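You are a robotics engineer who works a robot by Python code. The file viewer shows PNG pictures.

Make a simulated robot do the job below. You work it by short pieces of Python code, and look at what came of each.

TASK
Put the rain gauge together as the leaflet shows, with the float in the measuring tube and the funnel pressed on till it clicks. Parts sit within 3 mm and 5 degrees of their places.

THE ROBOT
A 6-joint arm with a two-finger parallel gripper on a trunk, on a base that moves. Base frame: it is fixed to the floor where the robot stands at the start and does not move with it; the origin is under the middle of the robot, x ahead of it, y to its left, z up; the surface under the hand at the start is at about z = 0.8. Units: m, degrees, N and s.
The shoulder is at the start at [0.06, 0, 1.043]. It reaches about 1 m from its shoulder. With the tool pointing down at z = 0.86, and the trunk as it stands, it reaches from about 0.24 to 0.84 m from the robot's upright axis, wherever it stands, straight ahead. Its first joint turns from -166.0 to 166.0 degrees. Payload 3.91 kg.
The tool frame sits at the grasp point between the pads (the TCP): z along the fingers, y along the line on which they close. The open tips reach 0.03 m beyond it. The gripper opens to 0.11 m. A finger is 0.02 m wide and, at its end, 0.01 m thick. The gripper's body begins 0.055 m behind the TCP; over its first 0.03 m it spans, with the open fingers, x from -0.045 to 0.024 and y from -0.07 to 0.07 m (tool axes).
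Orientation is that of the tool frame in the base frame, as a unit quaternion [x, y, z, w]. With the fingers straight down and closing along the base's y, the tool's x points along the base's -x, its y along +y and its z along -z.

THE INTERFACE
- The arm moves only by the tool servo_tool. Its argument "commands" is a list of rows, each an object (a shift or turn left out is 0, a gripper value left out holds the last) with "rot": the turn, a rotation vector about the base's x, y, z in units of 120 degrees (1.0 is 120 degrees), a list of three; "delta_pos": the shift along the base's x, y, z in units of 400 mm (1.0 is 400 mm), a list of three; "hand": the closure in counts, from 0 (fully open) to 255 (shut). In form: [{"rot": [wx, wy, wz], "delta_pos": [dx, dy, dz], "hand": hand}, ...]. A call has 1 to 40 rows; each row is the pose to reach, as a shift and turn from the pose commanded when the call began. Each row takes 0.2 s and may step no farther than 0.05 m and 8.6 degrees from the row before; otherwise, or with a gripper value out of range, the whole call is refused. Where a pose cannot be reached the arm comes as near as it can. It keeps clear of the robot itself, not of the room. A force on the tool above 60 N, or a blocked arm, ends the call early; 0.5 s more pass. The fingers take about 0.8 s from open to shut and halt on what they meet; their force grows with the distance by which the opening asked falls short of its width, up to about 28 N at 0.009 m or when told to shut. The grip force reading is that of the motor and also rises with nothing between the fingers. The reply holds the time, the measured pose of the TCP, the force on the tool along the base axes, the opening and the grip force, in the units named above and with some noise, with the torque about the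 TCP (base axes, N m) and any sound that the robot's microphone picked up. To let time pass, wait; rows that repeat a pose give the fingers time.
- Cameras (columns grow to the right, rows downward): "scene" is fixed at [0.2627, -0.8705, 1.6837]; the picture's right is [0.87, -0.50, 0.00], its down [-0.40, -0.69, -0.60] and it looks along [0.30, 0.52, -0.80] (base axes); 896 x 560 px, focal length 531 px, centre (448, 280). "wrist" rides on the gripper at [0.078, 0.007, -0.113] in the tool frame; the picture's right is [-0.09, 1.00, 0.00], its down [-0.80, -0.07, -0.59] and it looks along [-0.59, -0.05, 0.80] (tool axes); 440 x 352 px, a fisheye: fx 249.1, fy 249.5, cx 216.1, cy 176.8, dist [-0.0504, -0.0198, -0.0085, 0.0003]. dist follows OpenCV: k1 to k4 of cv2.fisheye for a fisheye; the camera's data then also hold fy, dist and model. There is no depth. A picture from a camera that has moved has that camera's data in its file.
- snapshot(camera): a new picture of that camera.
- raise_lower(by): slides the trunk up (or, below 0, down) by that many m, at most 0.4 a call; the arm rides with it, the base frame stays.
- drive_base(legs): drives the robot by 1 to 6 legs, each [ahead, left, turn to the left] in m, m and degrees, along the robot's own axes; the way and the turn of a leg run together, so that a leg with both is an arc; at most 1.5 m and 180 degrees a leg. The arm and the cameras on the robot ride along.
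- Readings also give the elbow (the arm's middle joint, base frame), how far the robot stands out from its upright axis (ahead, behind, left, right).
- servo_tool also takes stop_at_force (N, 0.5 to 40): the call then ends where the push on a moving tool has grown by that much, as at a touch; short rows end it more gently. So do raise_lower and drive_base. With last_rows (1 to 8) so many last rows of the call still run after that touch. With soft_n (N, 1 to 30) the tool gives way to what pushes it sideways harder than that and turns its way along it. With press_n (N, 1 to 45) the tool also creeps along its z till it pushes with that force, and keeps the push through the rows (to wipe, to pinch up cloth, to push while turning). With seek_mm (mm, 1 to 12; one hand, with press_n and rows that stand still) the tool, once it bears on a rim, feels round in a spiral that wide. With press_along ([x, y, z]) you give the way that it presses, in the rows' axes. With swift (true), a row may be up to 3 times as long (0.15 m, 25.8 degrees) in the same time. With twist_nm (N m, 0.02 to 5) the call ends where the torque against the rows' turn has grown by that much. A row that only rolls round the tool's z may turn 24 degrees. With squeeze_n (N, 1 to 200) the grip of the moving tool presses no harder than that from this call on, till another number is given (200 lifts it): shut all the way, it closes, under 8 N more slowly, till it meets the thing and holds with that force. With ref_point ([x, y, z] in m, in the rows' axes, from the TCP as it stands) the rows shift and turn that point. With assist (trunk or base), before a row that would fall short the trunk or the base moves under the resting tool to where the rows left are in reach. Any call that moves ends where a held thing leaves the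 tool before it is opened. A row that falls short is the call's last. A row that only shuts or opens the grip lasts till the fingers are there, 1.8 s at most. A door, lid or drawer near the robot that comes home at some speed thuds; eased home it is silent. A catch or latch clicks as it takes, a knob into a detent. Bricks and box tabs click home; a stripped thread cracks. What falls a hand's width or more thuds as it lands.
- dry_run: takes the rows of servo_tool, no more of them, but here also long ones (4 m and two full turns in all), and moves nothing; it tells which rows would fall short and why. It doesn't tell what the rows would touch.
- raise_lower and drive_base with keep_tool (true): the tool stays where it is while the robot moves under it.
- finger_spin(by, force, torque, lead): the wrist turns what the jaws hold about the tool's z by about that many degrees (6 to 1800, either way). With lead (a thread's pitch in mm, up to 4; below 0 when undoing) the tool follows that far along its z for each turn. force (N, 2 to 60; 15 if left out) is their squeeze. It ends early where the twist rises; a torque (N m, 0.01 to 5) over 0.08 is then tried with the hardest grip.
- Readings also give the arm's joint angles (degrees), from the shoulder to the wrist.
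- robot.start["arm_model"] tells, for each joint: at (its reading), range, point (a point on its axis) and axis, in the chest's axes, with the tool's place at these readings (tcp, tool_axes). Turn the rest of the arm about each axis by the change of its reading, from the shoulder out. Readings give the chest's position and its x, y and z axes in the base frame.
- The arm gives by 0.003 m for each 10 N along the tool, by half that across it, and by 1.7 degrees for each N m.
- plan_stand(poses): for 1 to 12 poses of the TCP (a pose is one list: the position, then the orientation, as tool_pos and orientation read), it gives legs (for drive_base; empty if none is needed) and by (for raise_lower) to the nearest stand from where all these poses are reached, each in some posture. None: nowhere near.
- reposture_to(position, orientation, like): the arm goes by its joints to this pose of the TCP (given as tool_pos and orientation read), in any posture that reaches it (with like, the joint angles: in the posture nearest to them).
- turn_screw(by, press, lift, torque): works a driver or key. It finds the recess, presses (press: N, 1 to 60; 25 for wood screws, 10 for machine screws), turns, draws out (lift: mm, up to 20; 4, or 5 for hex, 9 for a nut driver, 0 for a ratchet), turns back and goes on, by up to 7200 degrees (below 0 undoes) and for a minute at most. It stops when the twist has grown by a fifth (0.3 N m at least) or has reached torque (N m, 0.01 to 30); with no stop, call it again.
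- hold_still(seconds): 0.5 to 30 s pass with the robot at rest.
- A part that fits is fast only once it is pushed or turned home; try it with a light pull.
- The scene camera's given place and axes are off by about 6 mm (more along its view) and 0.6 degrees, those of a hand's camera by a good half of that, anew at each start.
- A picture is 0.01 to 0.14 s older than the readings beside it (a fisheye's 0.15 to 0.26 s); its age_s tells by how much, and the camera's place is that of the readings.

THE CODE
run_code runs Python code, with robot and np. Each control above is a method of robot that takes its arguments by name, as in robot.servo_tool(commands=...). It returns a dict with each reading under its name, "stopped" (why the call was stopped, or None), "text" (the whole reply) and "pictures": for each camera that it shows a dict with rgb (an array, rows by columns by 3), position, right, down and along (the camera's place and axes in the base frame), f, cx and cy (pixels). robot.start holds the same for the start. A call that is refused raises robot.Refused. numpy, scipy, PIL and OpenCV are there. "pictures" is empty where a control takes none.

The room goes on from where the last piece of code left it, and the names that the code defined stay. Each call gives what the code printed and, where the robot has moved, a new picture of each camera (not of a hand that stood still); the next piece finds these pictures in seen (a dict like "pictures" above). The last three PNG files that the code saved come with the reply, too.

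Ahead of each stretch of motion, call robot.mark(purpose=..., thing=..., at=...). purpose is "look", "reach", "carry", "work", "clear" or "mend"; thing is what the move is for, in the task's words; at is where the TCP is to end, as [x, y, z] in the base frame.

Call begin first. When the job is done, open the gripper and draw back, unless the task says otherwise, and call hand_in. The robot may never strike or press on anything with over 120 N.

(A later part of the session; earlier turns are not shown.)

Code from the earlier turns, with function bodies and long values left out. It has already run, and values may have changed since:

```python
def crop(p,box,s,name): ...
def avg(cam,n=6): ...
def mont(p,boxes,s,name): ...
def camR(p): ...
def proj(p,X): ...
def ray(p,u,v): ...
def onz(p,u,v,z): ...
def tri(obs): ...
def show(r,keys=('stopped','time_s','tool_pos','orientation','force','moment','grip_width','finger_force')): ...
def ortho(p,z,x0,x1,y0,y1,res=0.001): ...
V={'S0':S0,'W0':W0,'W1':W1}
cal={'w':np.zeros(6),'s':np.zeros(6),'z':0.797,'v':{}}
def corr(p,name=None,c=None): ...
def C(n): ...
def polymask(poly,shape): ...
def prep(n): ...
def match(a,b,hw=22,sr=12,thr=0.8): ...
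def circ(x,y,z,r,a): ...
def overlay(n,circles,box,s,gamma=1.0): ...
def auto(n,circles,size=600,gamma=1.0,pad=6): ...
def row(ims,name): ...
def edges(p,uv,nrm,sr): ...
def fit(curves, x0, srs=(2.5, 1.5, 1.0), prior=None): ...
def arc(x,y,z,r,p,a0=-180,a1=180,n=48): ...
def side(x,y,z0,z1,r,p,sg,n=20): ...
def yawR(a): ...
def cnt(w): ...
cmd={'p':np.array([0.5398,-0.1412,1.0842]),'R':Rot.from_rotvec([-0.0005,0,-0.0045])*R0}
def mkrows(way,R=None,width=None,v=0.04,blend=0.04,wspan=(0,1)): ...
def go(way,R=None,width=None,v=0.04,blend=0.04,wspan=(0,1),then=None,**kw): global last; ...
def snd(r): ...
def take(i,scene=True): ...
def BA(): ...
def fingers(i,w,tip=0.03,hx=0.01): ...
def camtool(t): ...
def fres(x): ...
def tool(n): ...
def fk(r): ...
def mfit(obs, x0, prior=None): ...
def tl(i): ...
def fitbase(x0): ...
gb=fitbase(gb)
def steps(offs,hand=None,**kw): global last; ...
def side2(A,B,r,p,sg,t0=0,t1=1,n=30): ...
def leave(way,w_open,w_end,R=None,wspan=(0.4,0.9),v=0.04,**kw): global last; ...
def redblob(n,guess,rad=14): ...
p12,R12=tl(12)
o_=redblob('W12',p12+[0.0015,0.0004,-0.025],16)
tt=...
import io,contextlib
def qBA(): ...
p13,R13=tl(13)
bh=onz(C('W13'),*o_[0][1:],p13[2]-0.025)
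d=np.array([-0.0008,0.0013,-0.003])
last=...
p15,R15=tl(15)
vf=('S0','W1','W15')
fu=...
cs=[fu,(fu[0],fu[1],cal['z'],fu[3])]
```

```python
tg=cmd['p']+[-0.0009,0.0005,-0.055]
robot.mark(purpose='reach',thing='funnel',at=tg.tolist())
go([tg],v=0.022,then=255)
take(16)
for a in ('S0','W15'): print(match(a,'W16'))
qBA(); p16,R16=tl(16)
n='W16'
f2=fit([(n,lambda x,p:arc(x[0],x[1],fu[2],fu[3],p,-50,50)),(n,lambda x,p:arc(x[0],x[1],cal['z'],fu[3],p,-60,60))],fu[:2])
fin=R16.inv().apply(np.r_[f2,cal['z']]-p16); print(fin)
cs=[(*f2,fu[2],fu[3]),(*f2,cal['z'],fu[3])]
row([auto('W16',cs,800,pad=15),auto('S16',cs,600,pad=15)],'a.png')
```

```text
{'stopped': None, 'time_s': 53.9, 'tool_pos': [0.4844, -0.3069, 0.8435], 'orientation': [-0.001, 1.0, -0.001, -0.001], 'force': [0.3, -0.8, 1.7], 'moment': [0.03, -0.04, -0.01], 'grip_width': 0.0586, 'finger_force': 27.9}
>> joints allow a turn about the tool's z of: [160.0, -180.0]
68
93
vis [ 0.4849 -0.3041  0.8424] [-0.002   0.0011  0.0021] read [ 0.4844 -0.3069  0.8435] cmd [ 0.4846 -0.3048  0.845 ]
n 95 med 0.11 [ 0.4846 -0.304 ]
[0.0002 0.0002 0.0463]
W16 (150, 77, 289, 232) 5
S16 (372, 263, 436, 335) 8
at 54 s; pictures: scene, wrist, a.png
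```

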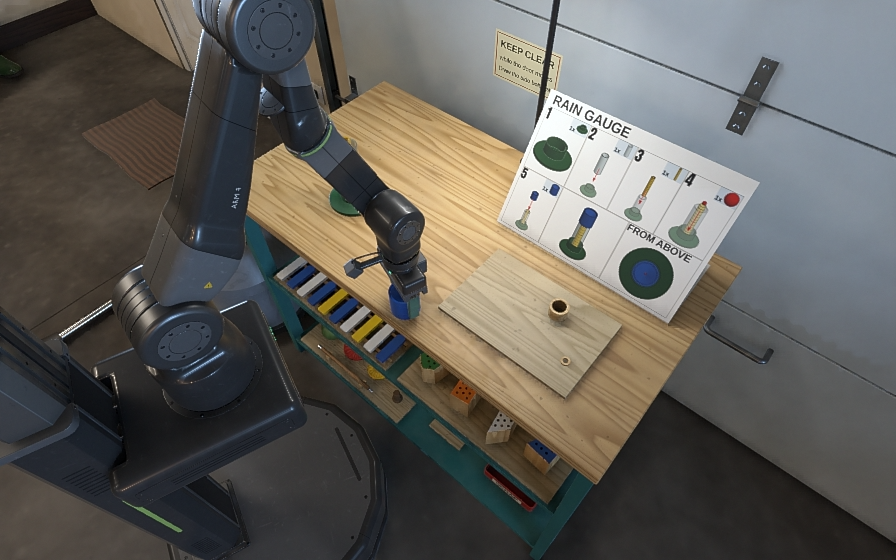

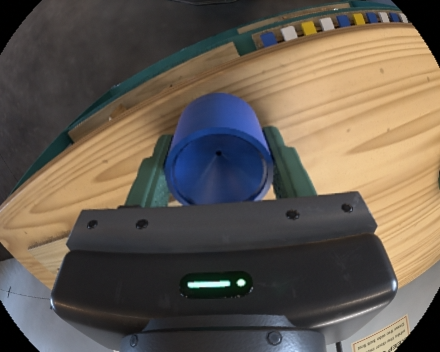

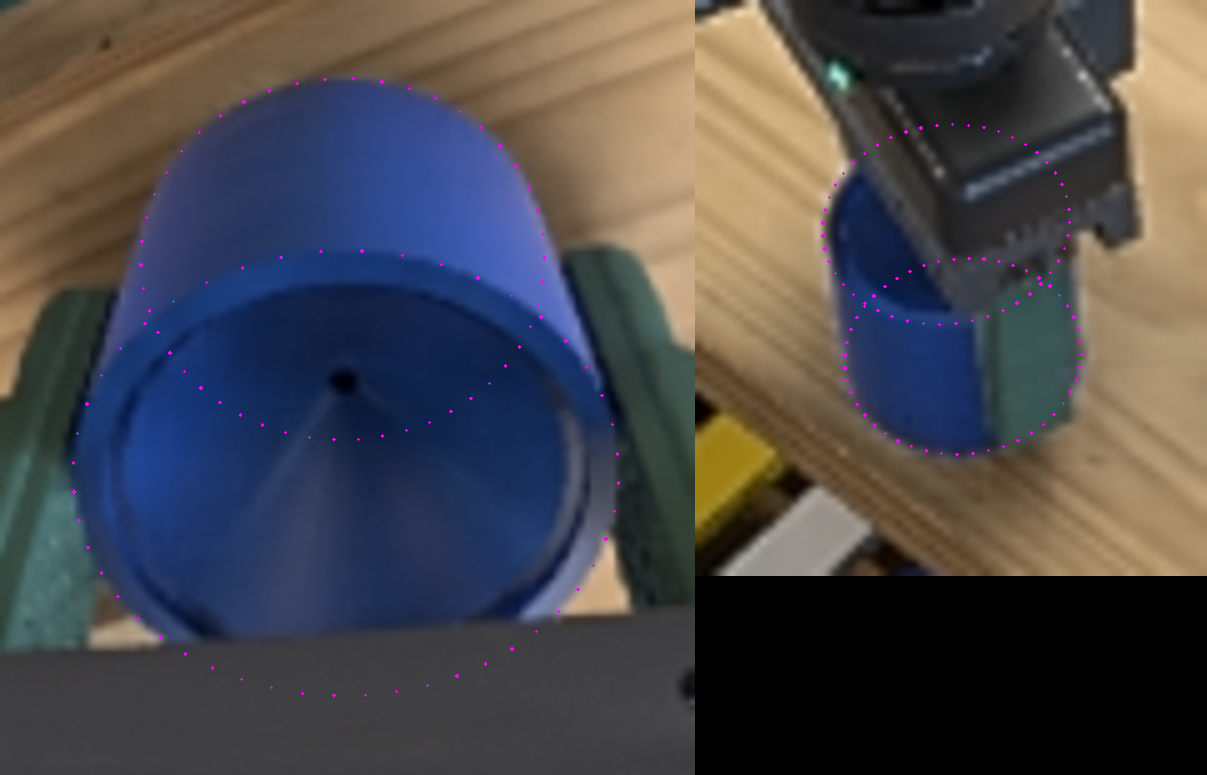

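```python
robot.mark(purpose='carry',thing='funnel',at=[0.523,0.027,1.0])
go([cmd['p']+[0,0,0.13],[0.512,-0.07,1.07],[0.5245,0.0262,1.07],[0.5245,0.0262,1.05]],v=0.04,blend=0.06)
take(17)
for a in ('S0','W12'): print(match(a,'W17'))
qBA(); p17,R17=tl(17)
cr=fit([('W12',lambda x,p:arc(*x[:3],0.0259,p,-110,110)),('W8',lambda x,p:arc(*x[:3],0.0259,p,-110,110)),('S12',lambda x,p:arc(*x[:3],0.0259,p,-130,130))],[0.5232,0.0272,0.9505],srs=(1.2,1))
fb=p17+R17.apply(fin); print(fb)
cs=[(*cr,0.0259),(*fb,fu[3]),tt]
row([auto(n,cs,750,pad=12) for n in ('W17','S17')],'a.png')
```

```text
{'stopped': None, 'time_s': 58.0, 'tool_pos': [0.5225, 0.0251, 1.0477], 'orientation': [-0.001, 1.0, -0.001, -0.001], 'force': [-0.2, -0.9, -0.3], 'moment': [0.02, 0.0, -0.02], 'grip_width': 0.0586, 'finger_force': 28.2}
>> joints allow a turn about the tool's z of: [120.0, -210.0]
204
228
vis [0.523  0.0264 1.0461] [-0.0026  0.0026  0.0026] read [0.5225 0.0251 1.0477] cmd [0.5245 0.0262 1.05  ]
n 119 med 0.24 [0.5232 0.0275 0.9516]
[0.5227 0.0265 0.9998]
W17 (166, 69, 271, 177) 6
S17 (314, 106, 370, 166) 12
at 58 s; pictures: scene, wrist, a.png
```

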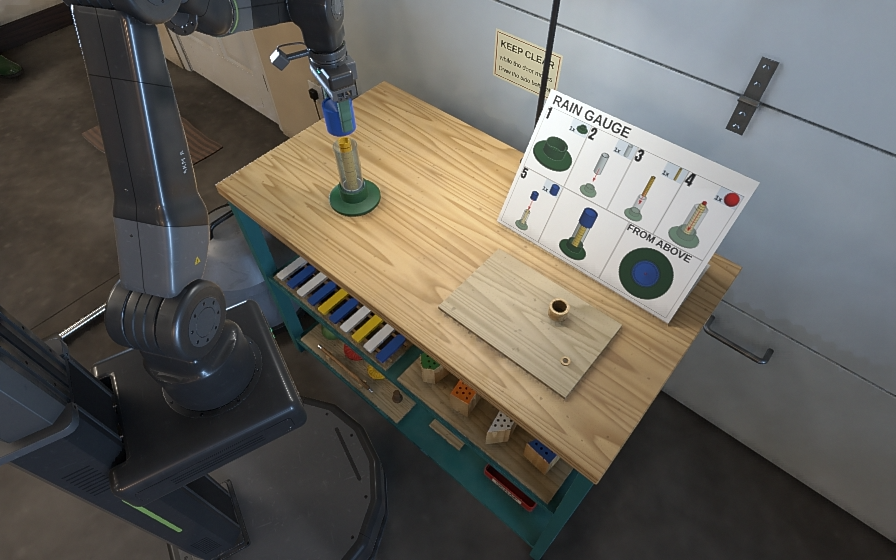

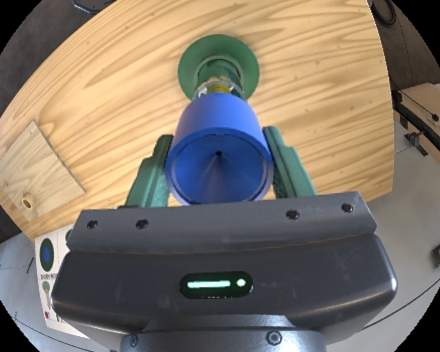

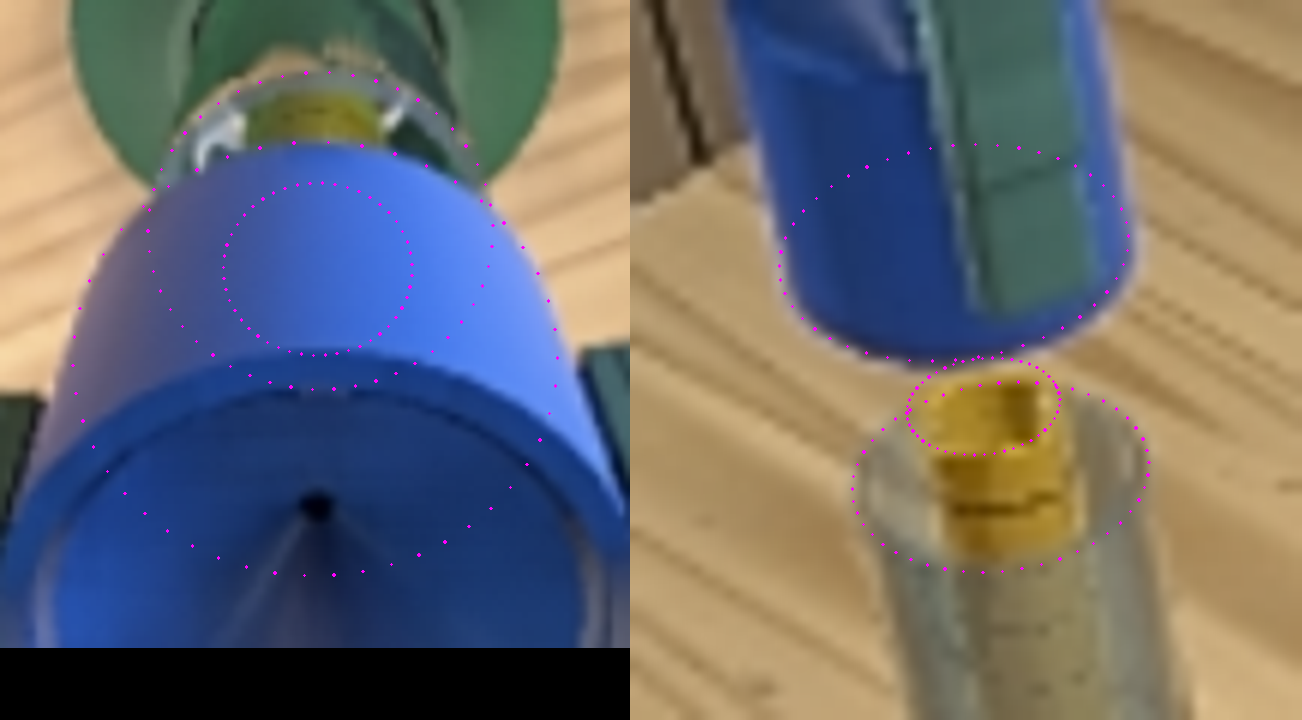

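```python
robot.mark(purpose='carry',thing='funnel',at=[0.523,0.026,1.004])
go([cmd['p']+[0,0.0008,-0.0435]],v=0.015)
take(18)
for a in ('S0','W17','W12'): print(match(a,'W18'))
qBA(); p18,R18=tl(18)
fb=p18+R18.apply(fin); print(fb,fb-cr)
cs=[(*cr,0.0259),(*fb,fu[3]),(cr[0],cr[1],0.92,0.0257)]
row([auto(n,cs,750,pad=12) for n in ('W18','S18')],'a.png')
```

```text
{'stopped': None, 'time_s': 59.3, 'tool_pos': [0.5236, 0.0261, 1.0043], 'orientation': [-0.001, 1.0, -0.001, -0.001], 'force': [0.4, 0.6, -0.8], 'moment': [0.04, -0.03, 0.0], 'grip_width': 0.0586, 'finger_force': 28.0}
>> joints allow a turn about the tool's z of: [120.0, -210.0]
183
226
214
vis [0.5229 0.0264 1.0036] [-0.0027  0.0033  0.0028] read [0.5236 0.0261 1.0043] cmd [0.5245 0.027  1.0065]
[0.5225 0.0265 0.9574] [-0.0006 -0.0011  0.0058]
W18 (166, 72, 271, 177) 7
S18 (318, 122, 372, 178) 13
at 59 s; pictures: scene, wrist, a.png
```

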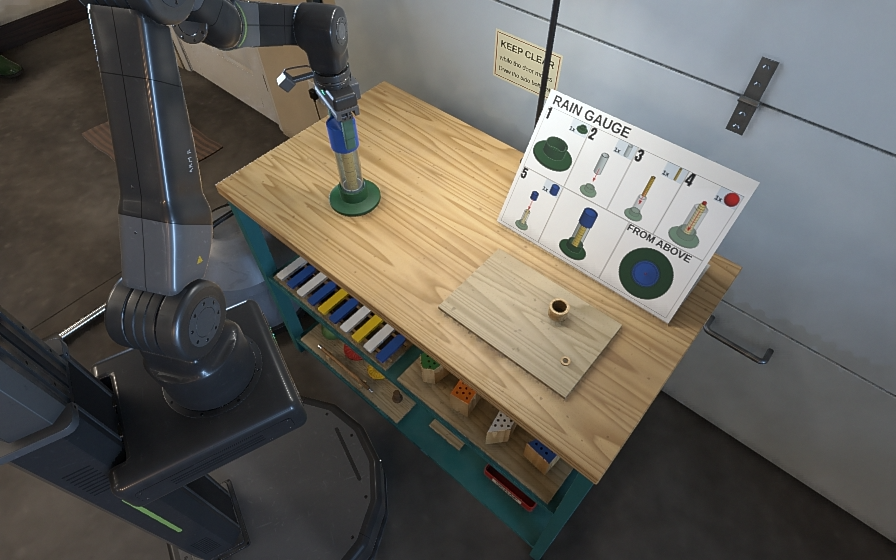

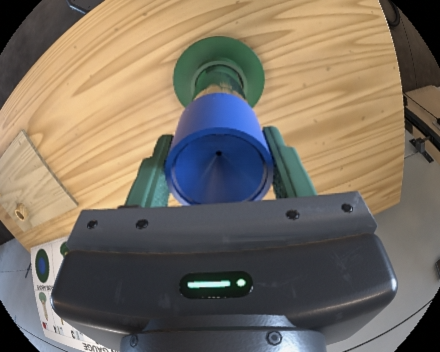

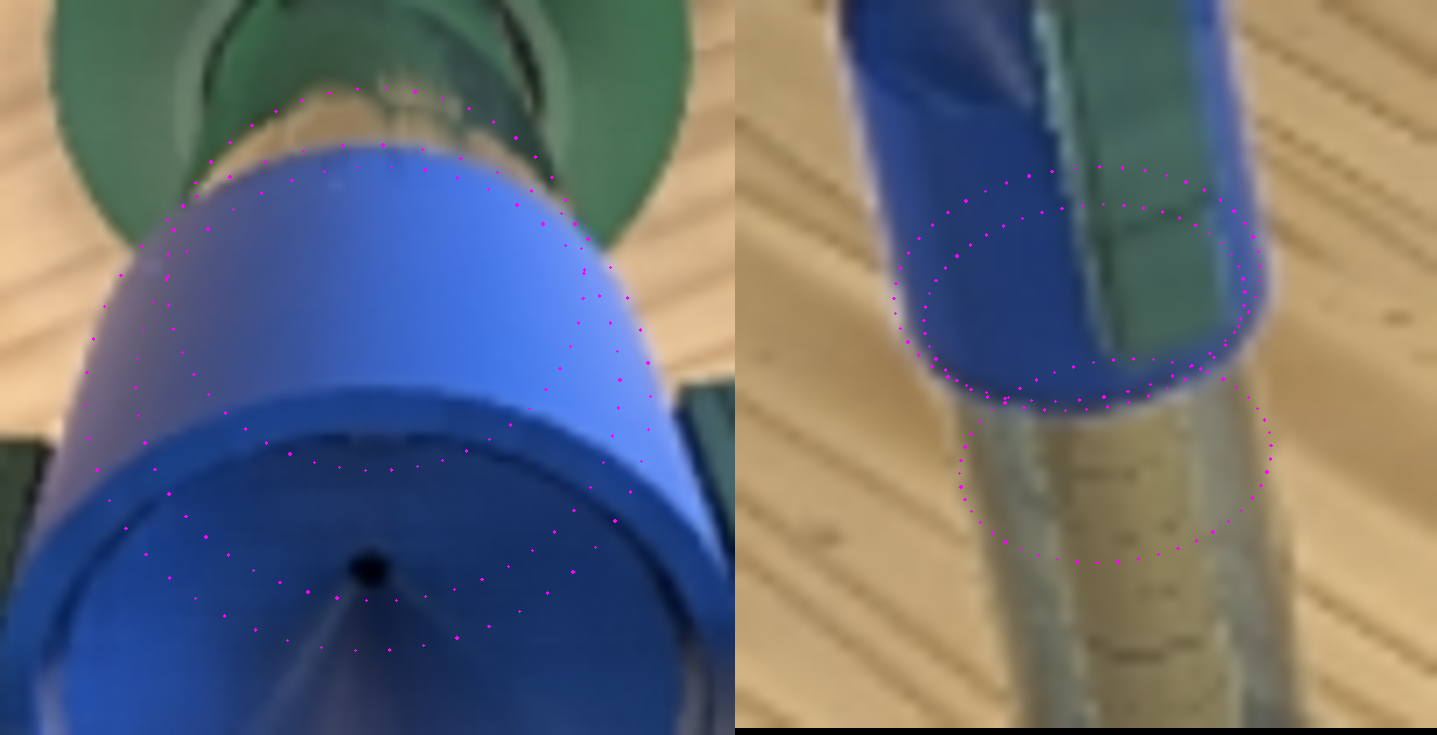

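```python
robot.mark(purpose='work',thing='funnel',at=[0.5235,0.027,0.988])
steps([[0.0001,0.0007,-d/1000] for d in (2,4,5.5,7,8.5,10,11.5,13,14.5,16,17.5,19,20.5,22)],stop_at_force=9)
def chk(i):
    take(i)
    for a in ('S0','W18'): match(a,'W%d'%i)
    qBA(); p,R=tl(i)
    fb=p+R.apply(fin); print(fb,fb-cr)
    cs=[(*fb,fu[3]),(*(p+R.apply(fin-[0,0,0.0557])),fu[3]),(cr[0],cr[1],0.9,0.0257),(gb[0],gb[1],gb[2],gb[3])]
    row([auto(n+str(i),cs,1000,pad=6) for n in 'WS'],'a.png')
chk(19)
```

```text
{'stopped': "stopped in row 11: the force on the tool changed by as much as was asked; the commanded pose now lies on the row's line, as far along as the tool got", 'time_s': 62.1, 'tool_pos': [0.5233, 0.0275, 0.9934], 'orientation': [0.0, 1.0, -0.001, -0.002], 'force': [-0.4, 0.1, -0.2], 'moment': [0.07, 0.01, 0.02], 'grip_width': 0.0586, 'finger_force': 28.1}
>> joints allow a turn about the tool's z of: [120.0, -210.0]
>> heard: snap
>> stopped in row 11: the force on the tool changed by as much as was asked; the commanded pose now lies on the row's line, as far along as the tool got
moved [-0.0003  0.0014 -0.0109]
vis [0.5233 0.028  0.9909] [-0.0023  0.0037  0.0027] read [0.5233 0.0275 0.9934] cmd [0.5242 0.0284 0.9956]
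[0.5229 0.0281 0.9446] [-0.0003  0.0006 -0.007 ]
W19 (159, 31, 280, 222) 5
S19 (320, 111, 387, 220) 9
at 62 s; pictures: scene, wrist, a.png
```

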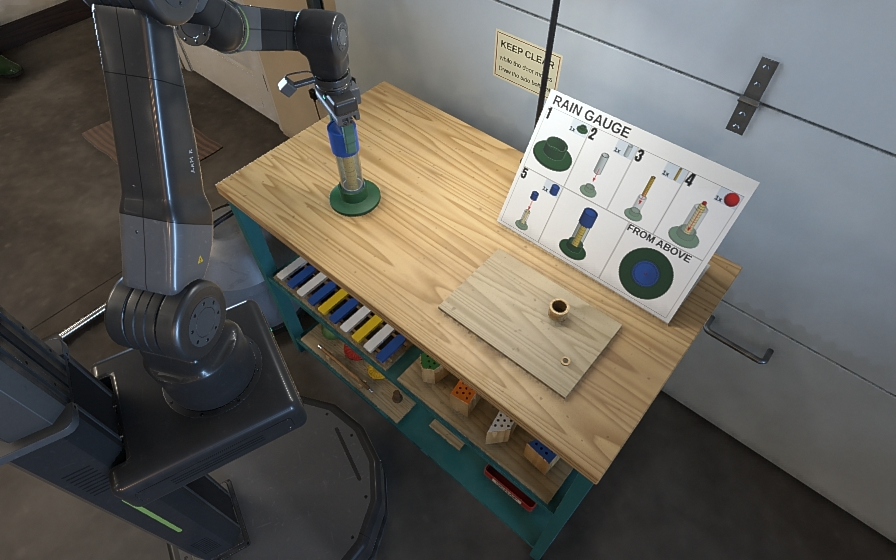

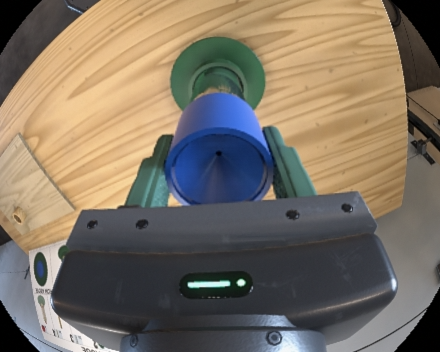

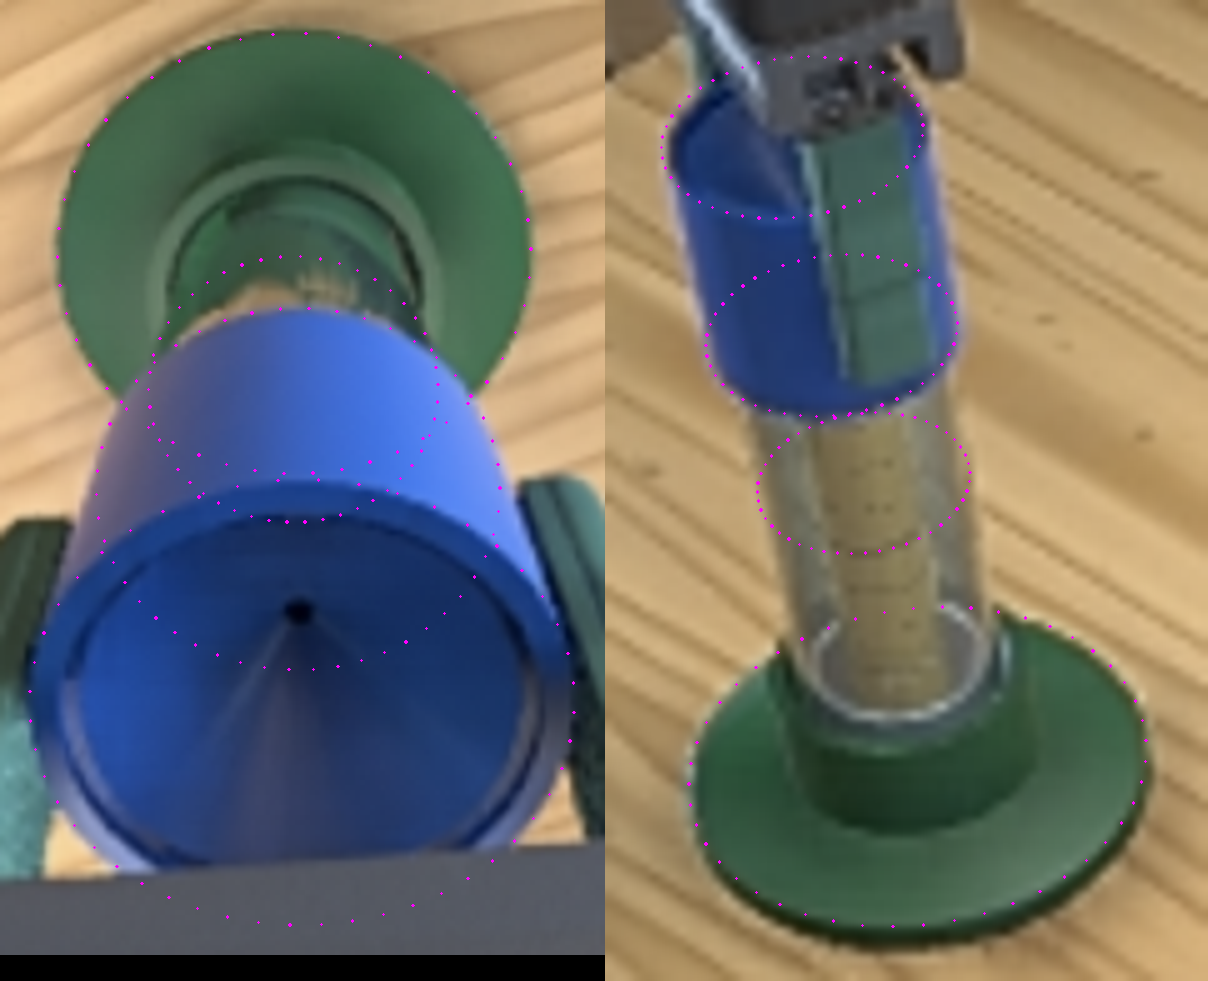

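```python
robot.mark(purpose='work',thing='funnel',at=[0.5233,0.0275,0.991])
steps([[0,0,0]]*6,press_n=20)
chk(20)
```

```text
{'stopped': None, 'time_s': 63.7, 'tool_pos': [0.5231, 0.0261, 0.9928], 'orientation': [-0.002, 1.0, 0.0, -0.001], 'force': [-2.2, 1.5, 19.1], 'moment': [0.0, 0.15, -0.01], 'grip_width': 0.0586, 'finger_force': 27.7}
>> mean force: [-1.52, 0.78, 16.82]
>> joints allow a turn about the tool's z of: [120.0, -210.0]
moved [-0.0002 -0.0014 -0.0006]
vis [0.523  0.0277 0.9907] [-0.0001  0.0016  0.0029] read [0.5231 0.0261 0.9928] cmd [0.524 0.027 0.995]
[0.5227 0.0279 0.9445] [-0.0005  0.0004 -0.0071]
W20 (159, 31, 280, 222) 5
S20 (320, 111, 387, 220) 9
at 64 s; pictures: scene, wrist, a.png
```

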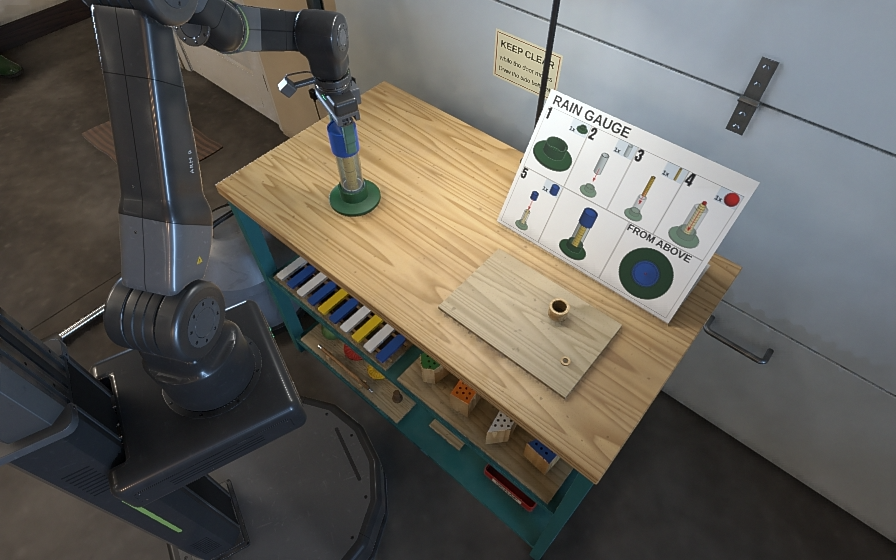

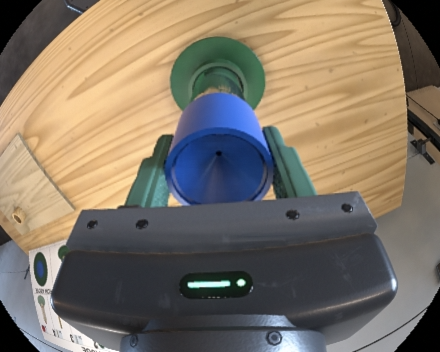

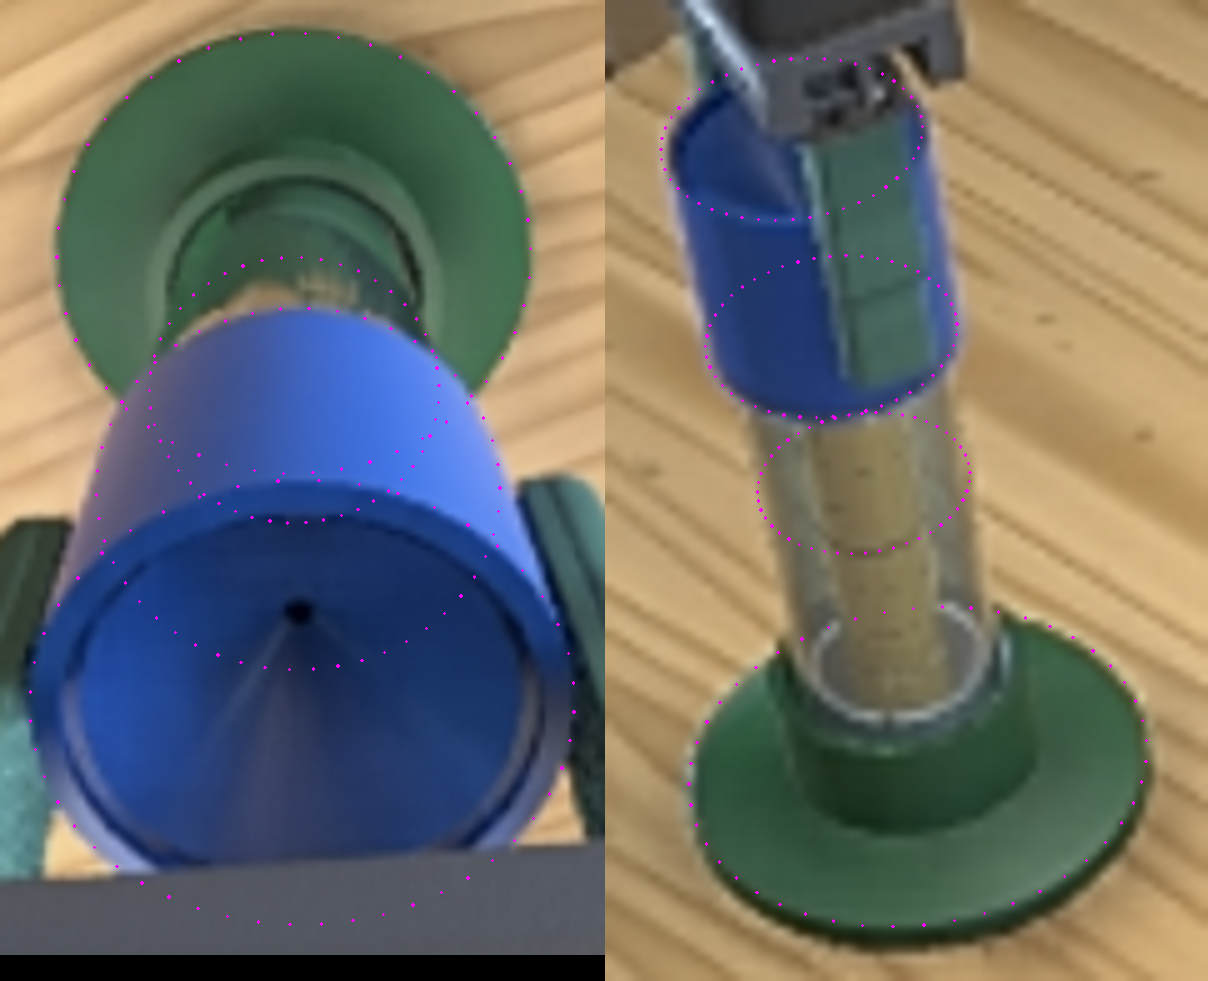

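```python
robot.mark(purpose='work',thing='funnel',at=[0.5233,0.027,0.997])
steps([[0,0,0.003],[0,0,0.006]])
if last['tool_pos'][2]<0.996:
    steps([[0,0,d/1000] for d in (1,2,3,4)],stop_at_force=4)
chk(21)
mont({'rgb':np.hstack([V['S20']['rgb'][120:220,320:390],V['S21']['rgb'][120:220,320:390],np.clip(128+3*(V['S21']['rgb']-V['S20']['rgb'])[120:220,320:390],0,255)])},[(0,0,210,100)],7,'b.png')
```

```text
{'stopped': None, 'time_s': 64.3, 'tool_pos': [0.5236, 0.0264, 0.9929], 'orientation': [-0.001, 1.0, 0.0, -0.003], 'force': [-1.0, 1.0, 5.8], 'moment': [0.04, 0.11, -0.01], 'grip_width': 0.0586, 'finger_force': 27.9}
>> joints allow a turn about the tool's z of: [120.0, -210.0]
moved [0.0005 0.0003 0.0001]
{'stopped': None, 'time_s': 65.5, 'tool_pos': [0.523, 0.027, 0.9943], 'orientation': [-0.001, 1.0, 0.0, -0.002], 'force': [0.4, 0.0, -1.4], 'moment': [0.06, 0.07, 0.0], 'grip_width': 0.0586, 'finger_force': 28.2}
>> joints allow a turn about the tool's z of: [120.0, -210.0]
moved [-0.0006  0.0006  0.0014]
vis [0.5231 0.0275 0.9916] [0.0008 0.0037 0.0026] read [0.523  0.027  0.9943] cmd [0.524 0.027 1.005]
[0.5227 0.0277 0.9453] [-0.0005  0.0002 -0.0063]
W21 (159, 31, 280, 222) 5
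S21 (320, 111, 387, 220) 9
at 66 s; pictures: scene, wrist, a.png, b.png
```

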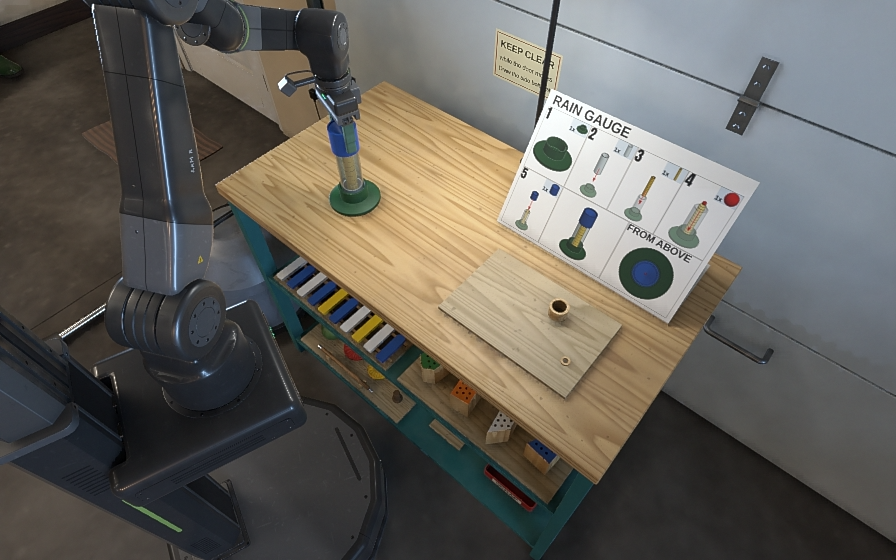

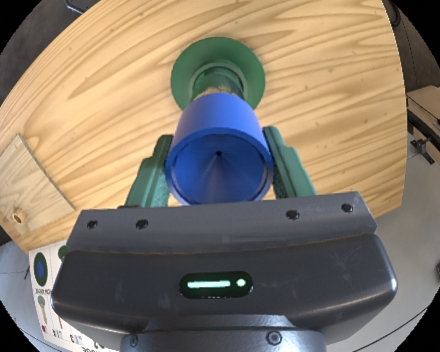

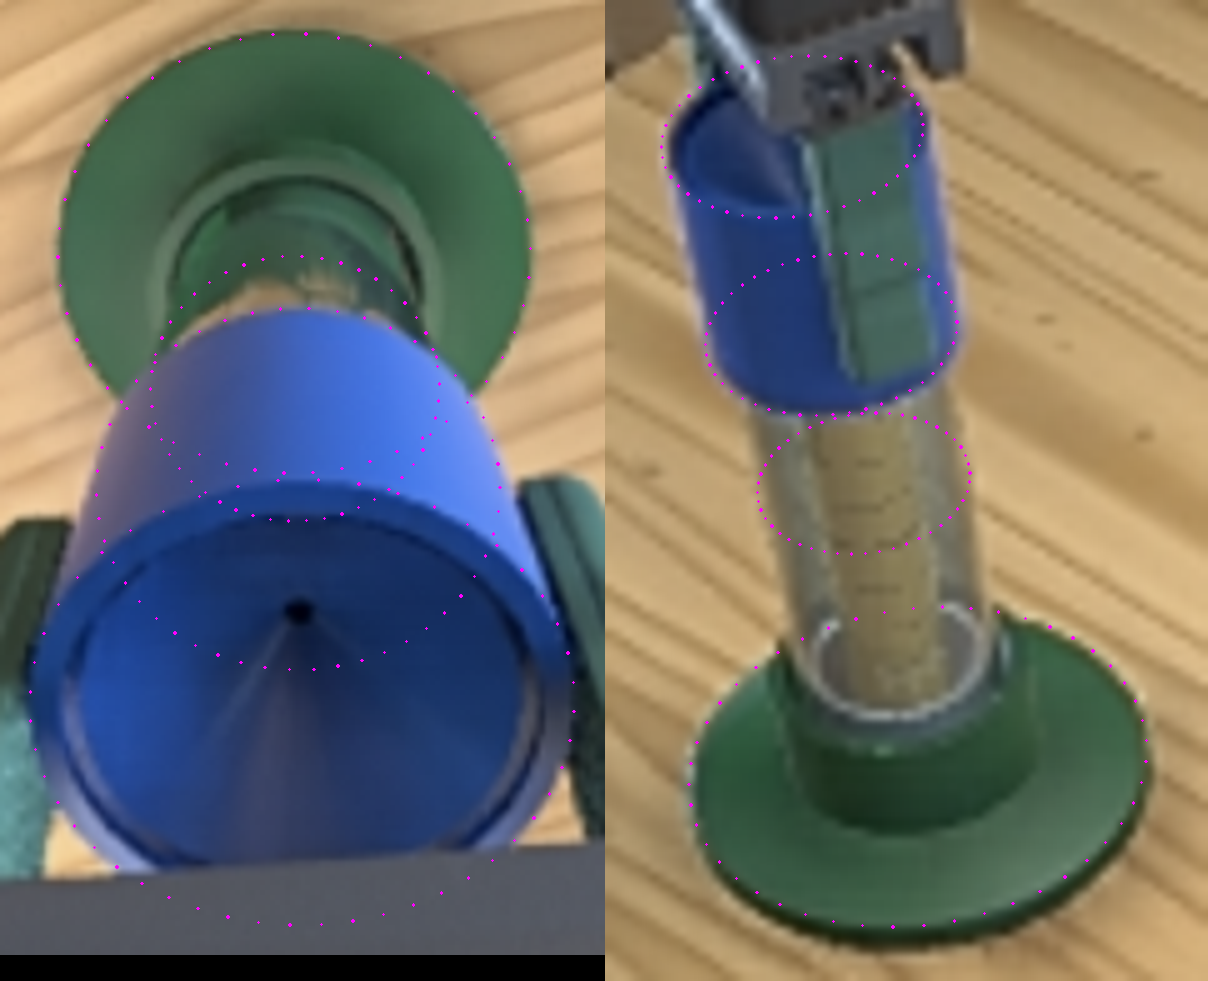

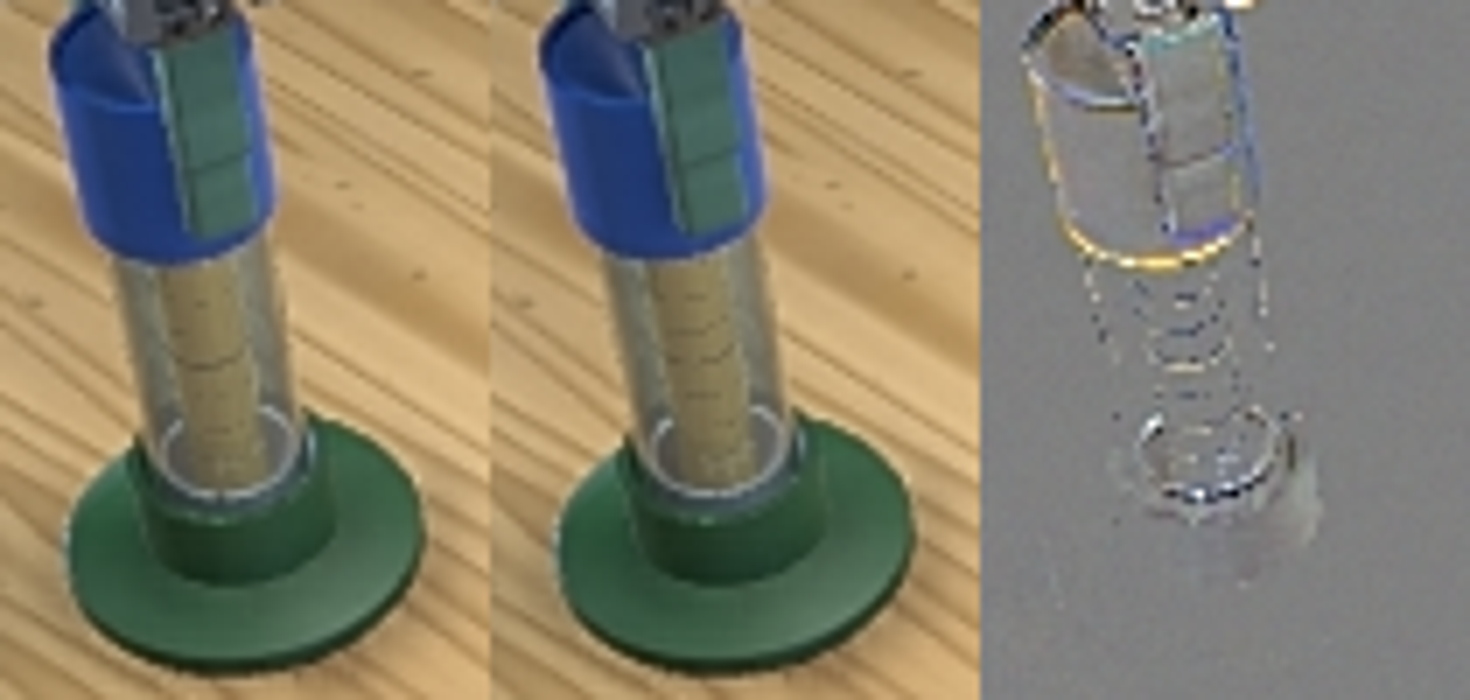

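```python
robot.mark(purpose='work',thing='funnel',at=[0.523,0.027,0.993])
steps([[0,0,-0.0015],[0,0,-0.003]])
robot.mark(purpose='clear',thing='funnel',at=[0.602,0.021,1.11])
cmd['p']=np.array([0.5245,0.0277,0.9935])
leave([cmd['p']+[0,0,0.085],[0.6035,0.0222,1.115]],0.085,0.11,v=0.03)
take(22)
for a in ('S0','W12'): match(a,'W22')
qBA(); tl(22)
ft=fit([('W22',lambda x,p:arc(*x[:3],fu[3],p)),('S22',lambda x,p:arc(*x[:3],fu[3],p,90,270))],[0.523,0.0277,1.0])
cs=[(*ft,fu[3]),(gb[0],gb[1],gb[2],gb[3])]
row([auto('W22',cs,800,0.7),auto('S22',cs,900,pad=12)],'a.png')
u,v=proj(C('W22'),[ft[0],ft[1],0.972])[0]; print(V['W22']['rgb'][int(v)-2:int(v)+3,int(u)-2:int(u)+3].round().astype(int).tolist())
```

```text
{'stopped': None, 'time_s': 66.1, 'tool_pos': [0.5226, 0.0259, 0.9945], 'orientation': [-0.001, 1.0, 0.0, -0.002], 'force': [-1.1, 1.4, 4.2], 'moment': [0.05, 0.13, -0.02], 'grip_width': 0.0586, 'finger_force': 27.7}
>> joints allow a turn about the tool's z of: [120.0, -210.0]
moved [-0.0004 -0.0011  0.0002]
{'stopped': None, 'time_s': 69.2, 'tool_pos': [0.604, 0.0206, 1.1125], 'orientation': [-0.001, 1.0, -0.002, -0.003], 'force': [-0.4, -0.2, 1.0], 'moment': [-0.02, -0.02, -0.03], 'grip_width': 0.1097, 'finger_force': 0.0}
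>> joints allow a turn about the tool's z of: [130.0, -210.0]
vis [0.6011 0.0234 1.1085] [-0.0028  0.0091  0.0026] read [0.604  0.0206 1.1125] cmd [0.6035 0.0222 1.115 ]
n 75 med 0.16 [0.5233 0.0253 0.9995]
W22 (173, -14, 259, 63) 9
S22 (314, 106, 392, 226) 7
[[[22, 44, 90], [20, 40, 84], [24, 37, 77], [38, 40, 74], [58, 51, 79]], [[24, 43, 87], [24, 40, 81], [37, 43, 78], [69, 61, 85], [110, 88, 104]], [[36, 54, 95], [40, 54, 91], [60, 64, 94], [101, 89, 108], [144, 117, 128]], [[55, 72, 111], [62, 76, 112], [69, 74, 104], [82, 75, 96], [104, 85, 99]], [[63, 80, 118], [57, 72, 108], [47, 57, 90], [42, 45, 72], [52, 48, 71]]]
at 69 s; pictures: scene, wrist, a.png
```

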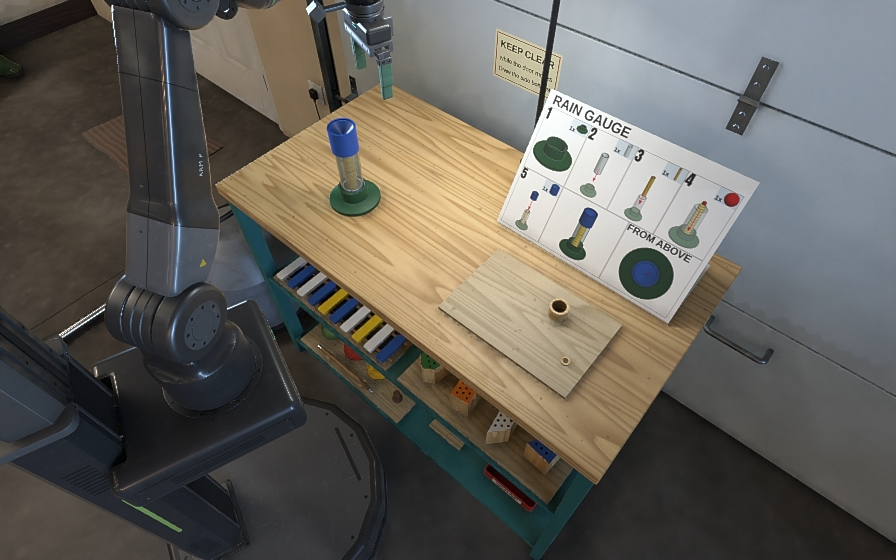

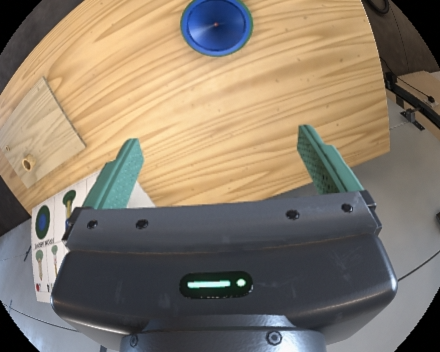

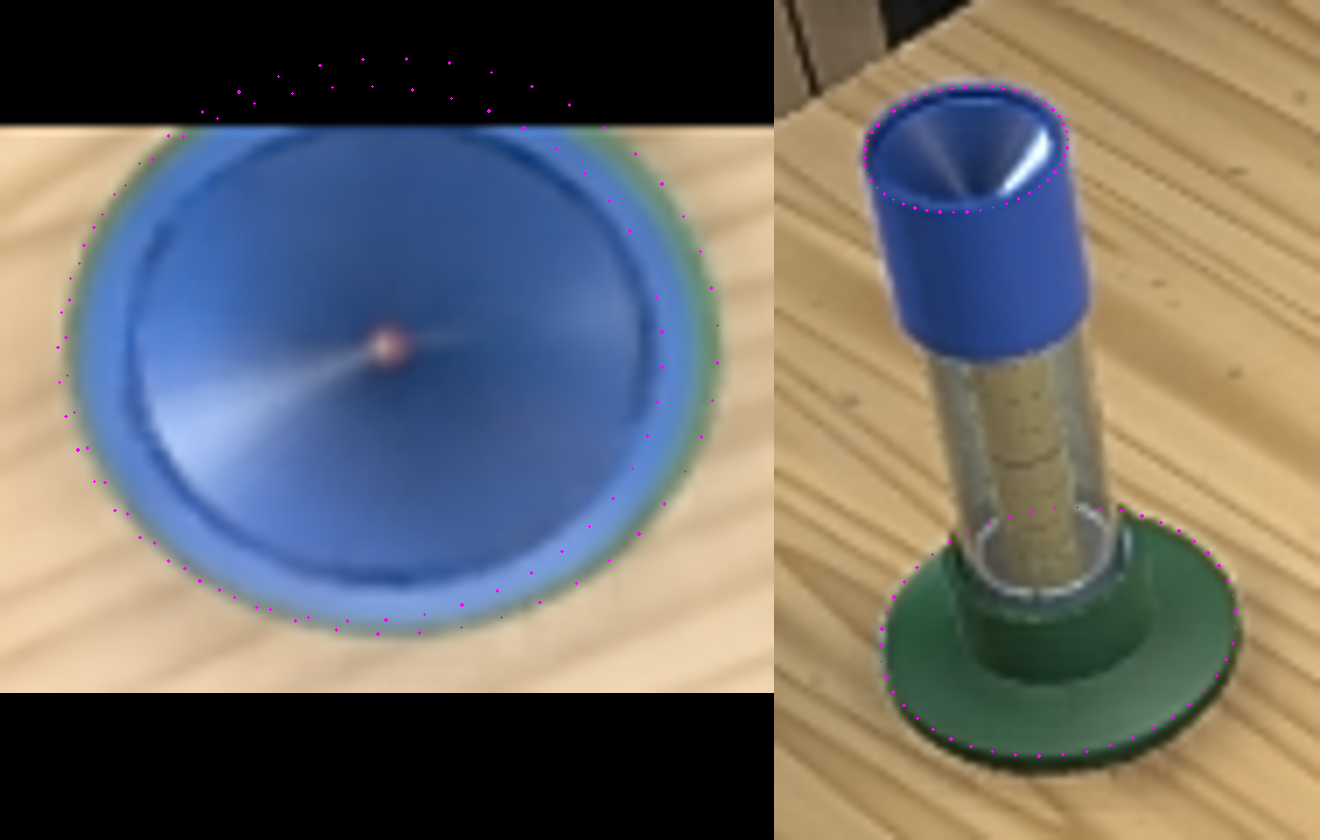

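```python
take(23)
for a in ('S0','W12'): match(a,'W23')
qBA()
ft=fit([('W23',lambda x,p:circ(x[0],x[1],x[2],fu[3],np.radians(np.linspace(-120,120,60)))),('S23',lambda x,p:arc(*x[:3],fu[3],p,90,270))],[0.523,0.0275,1.0003],srs=(0.9,0.8))
g2=fit([('S23',lambda x,p:arc(x[0],x[1],cal['z'],gb[3],p,-80,80)),('W23',lambda x,p:circ(x[0],x[1],gb[2],gb[3],np.radians(np.linspace(-120,120,60))))],gb[:2],srs=(1,0.8))
print('funnel - base (mm)',(ft[:2]-g2)*1000)
sl=np.s_[110:220,320:390]
mont({'rgb':np.hstack([V['S23']['rgb'][sl],np.clip(128+3*(V['S23']['rgb']-V['S20']['rgb'])[sl],0,255),np.clip(128+3*(V['S23']['rgb']-V['S12']['rgb'])[sl],0,255)])},[(0,0,210,110)],6,'b.png')
```

```text
n 78 med 0.11 [0.5241 0.0276 0.9979]
n 106 med 0.23 [0.5241 0.0287]
funnel - base (mm) [-0.0336 -1.0564]
at 69 s; pictures: b.png
```

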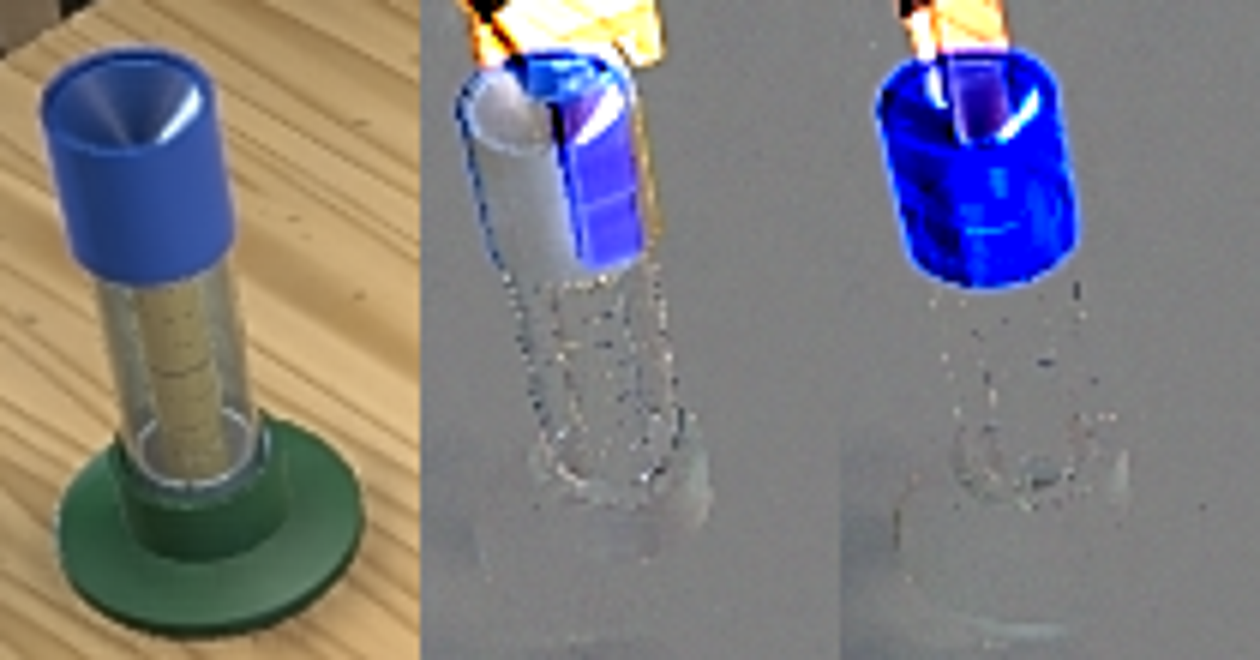

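Request:
hand_in()

```text
Handed in.
```

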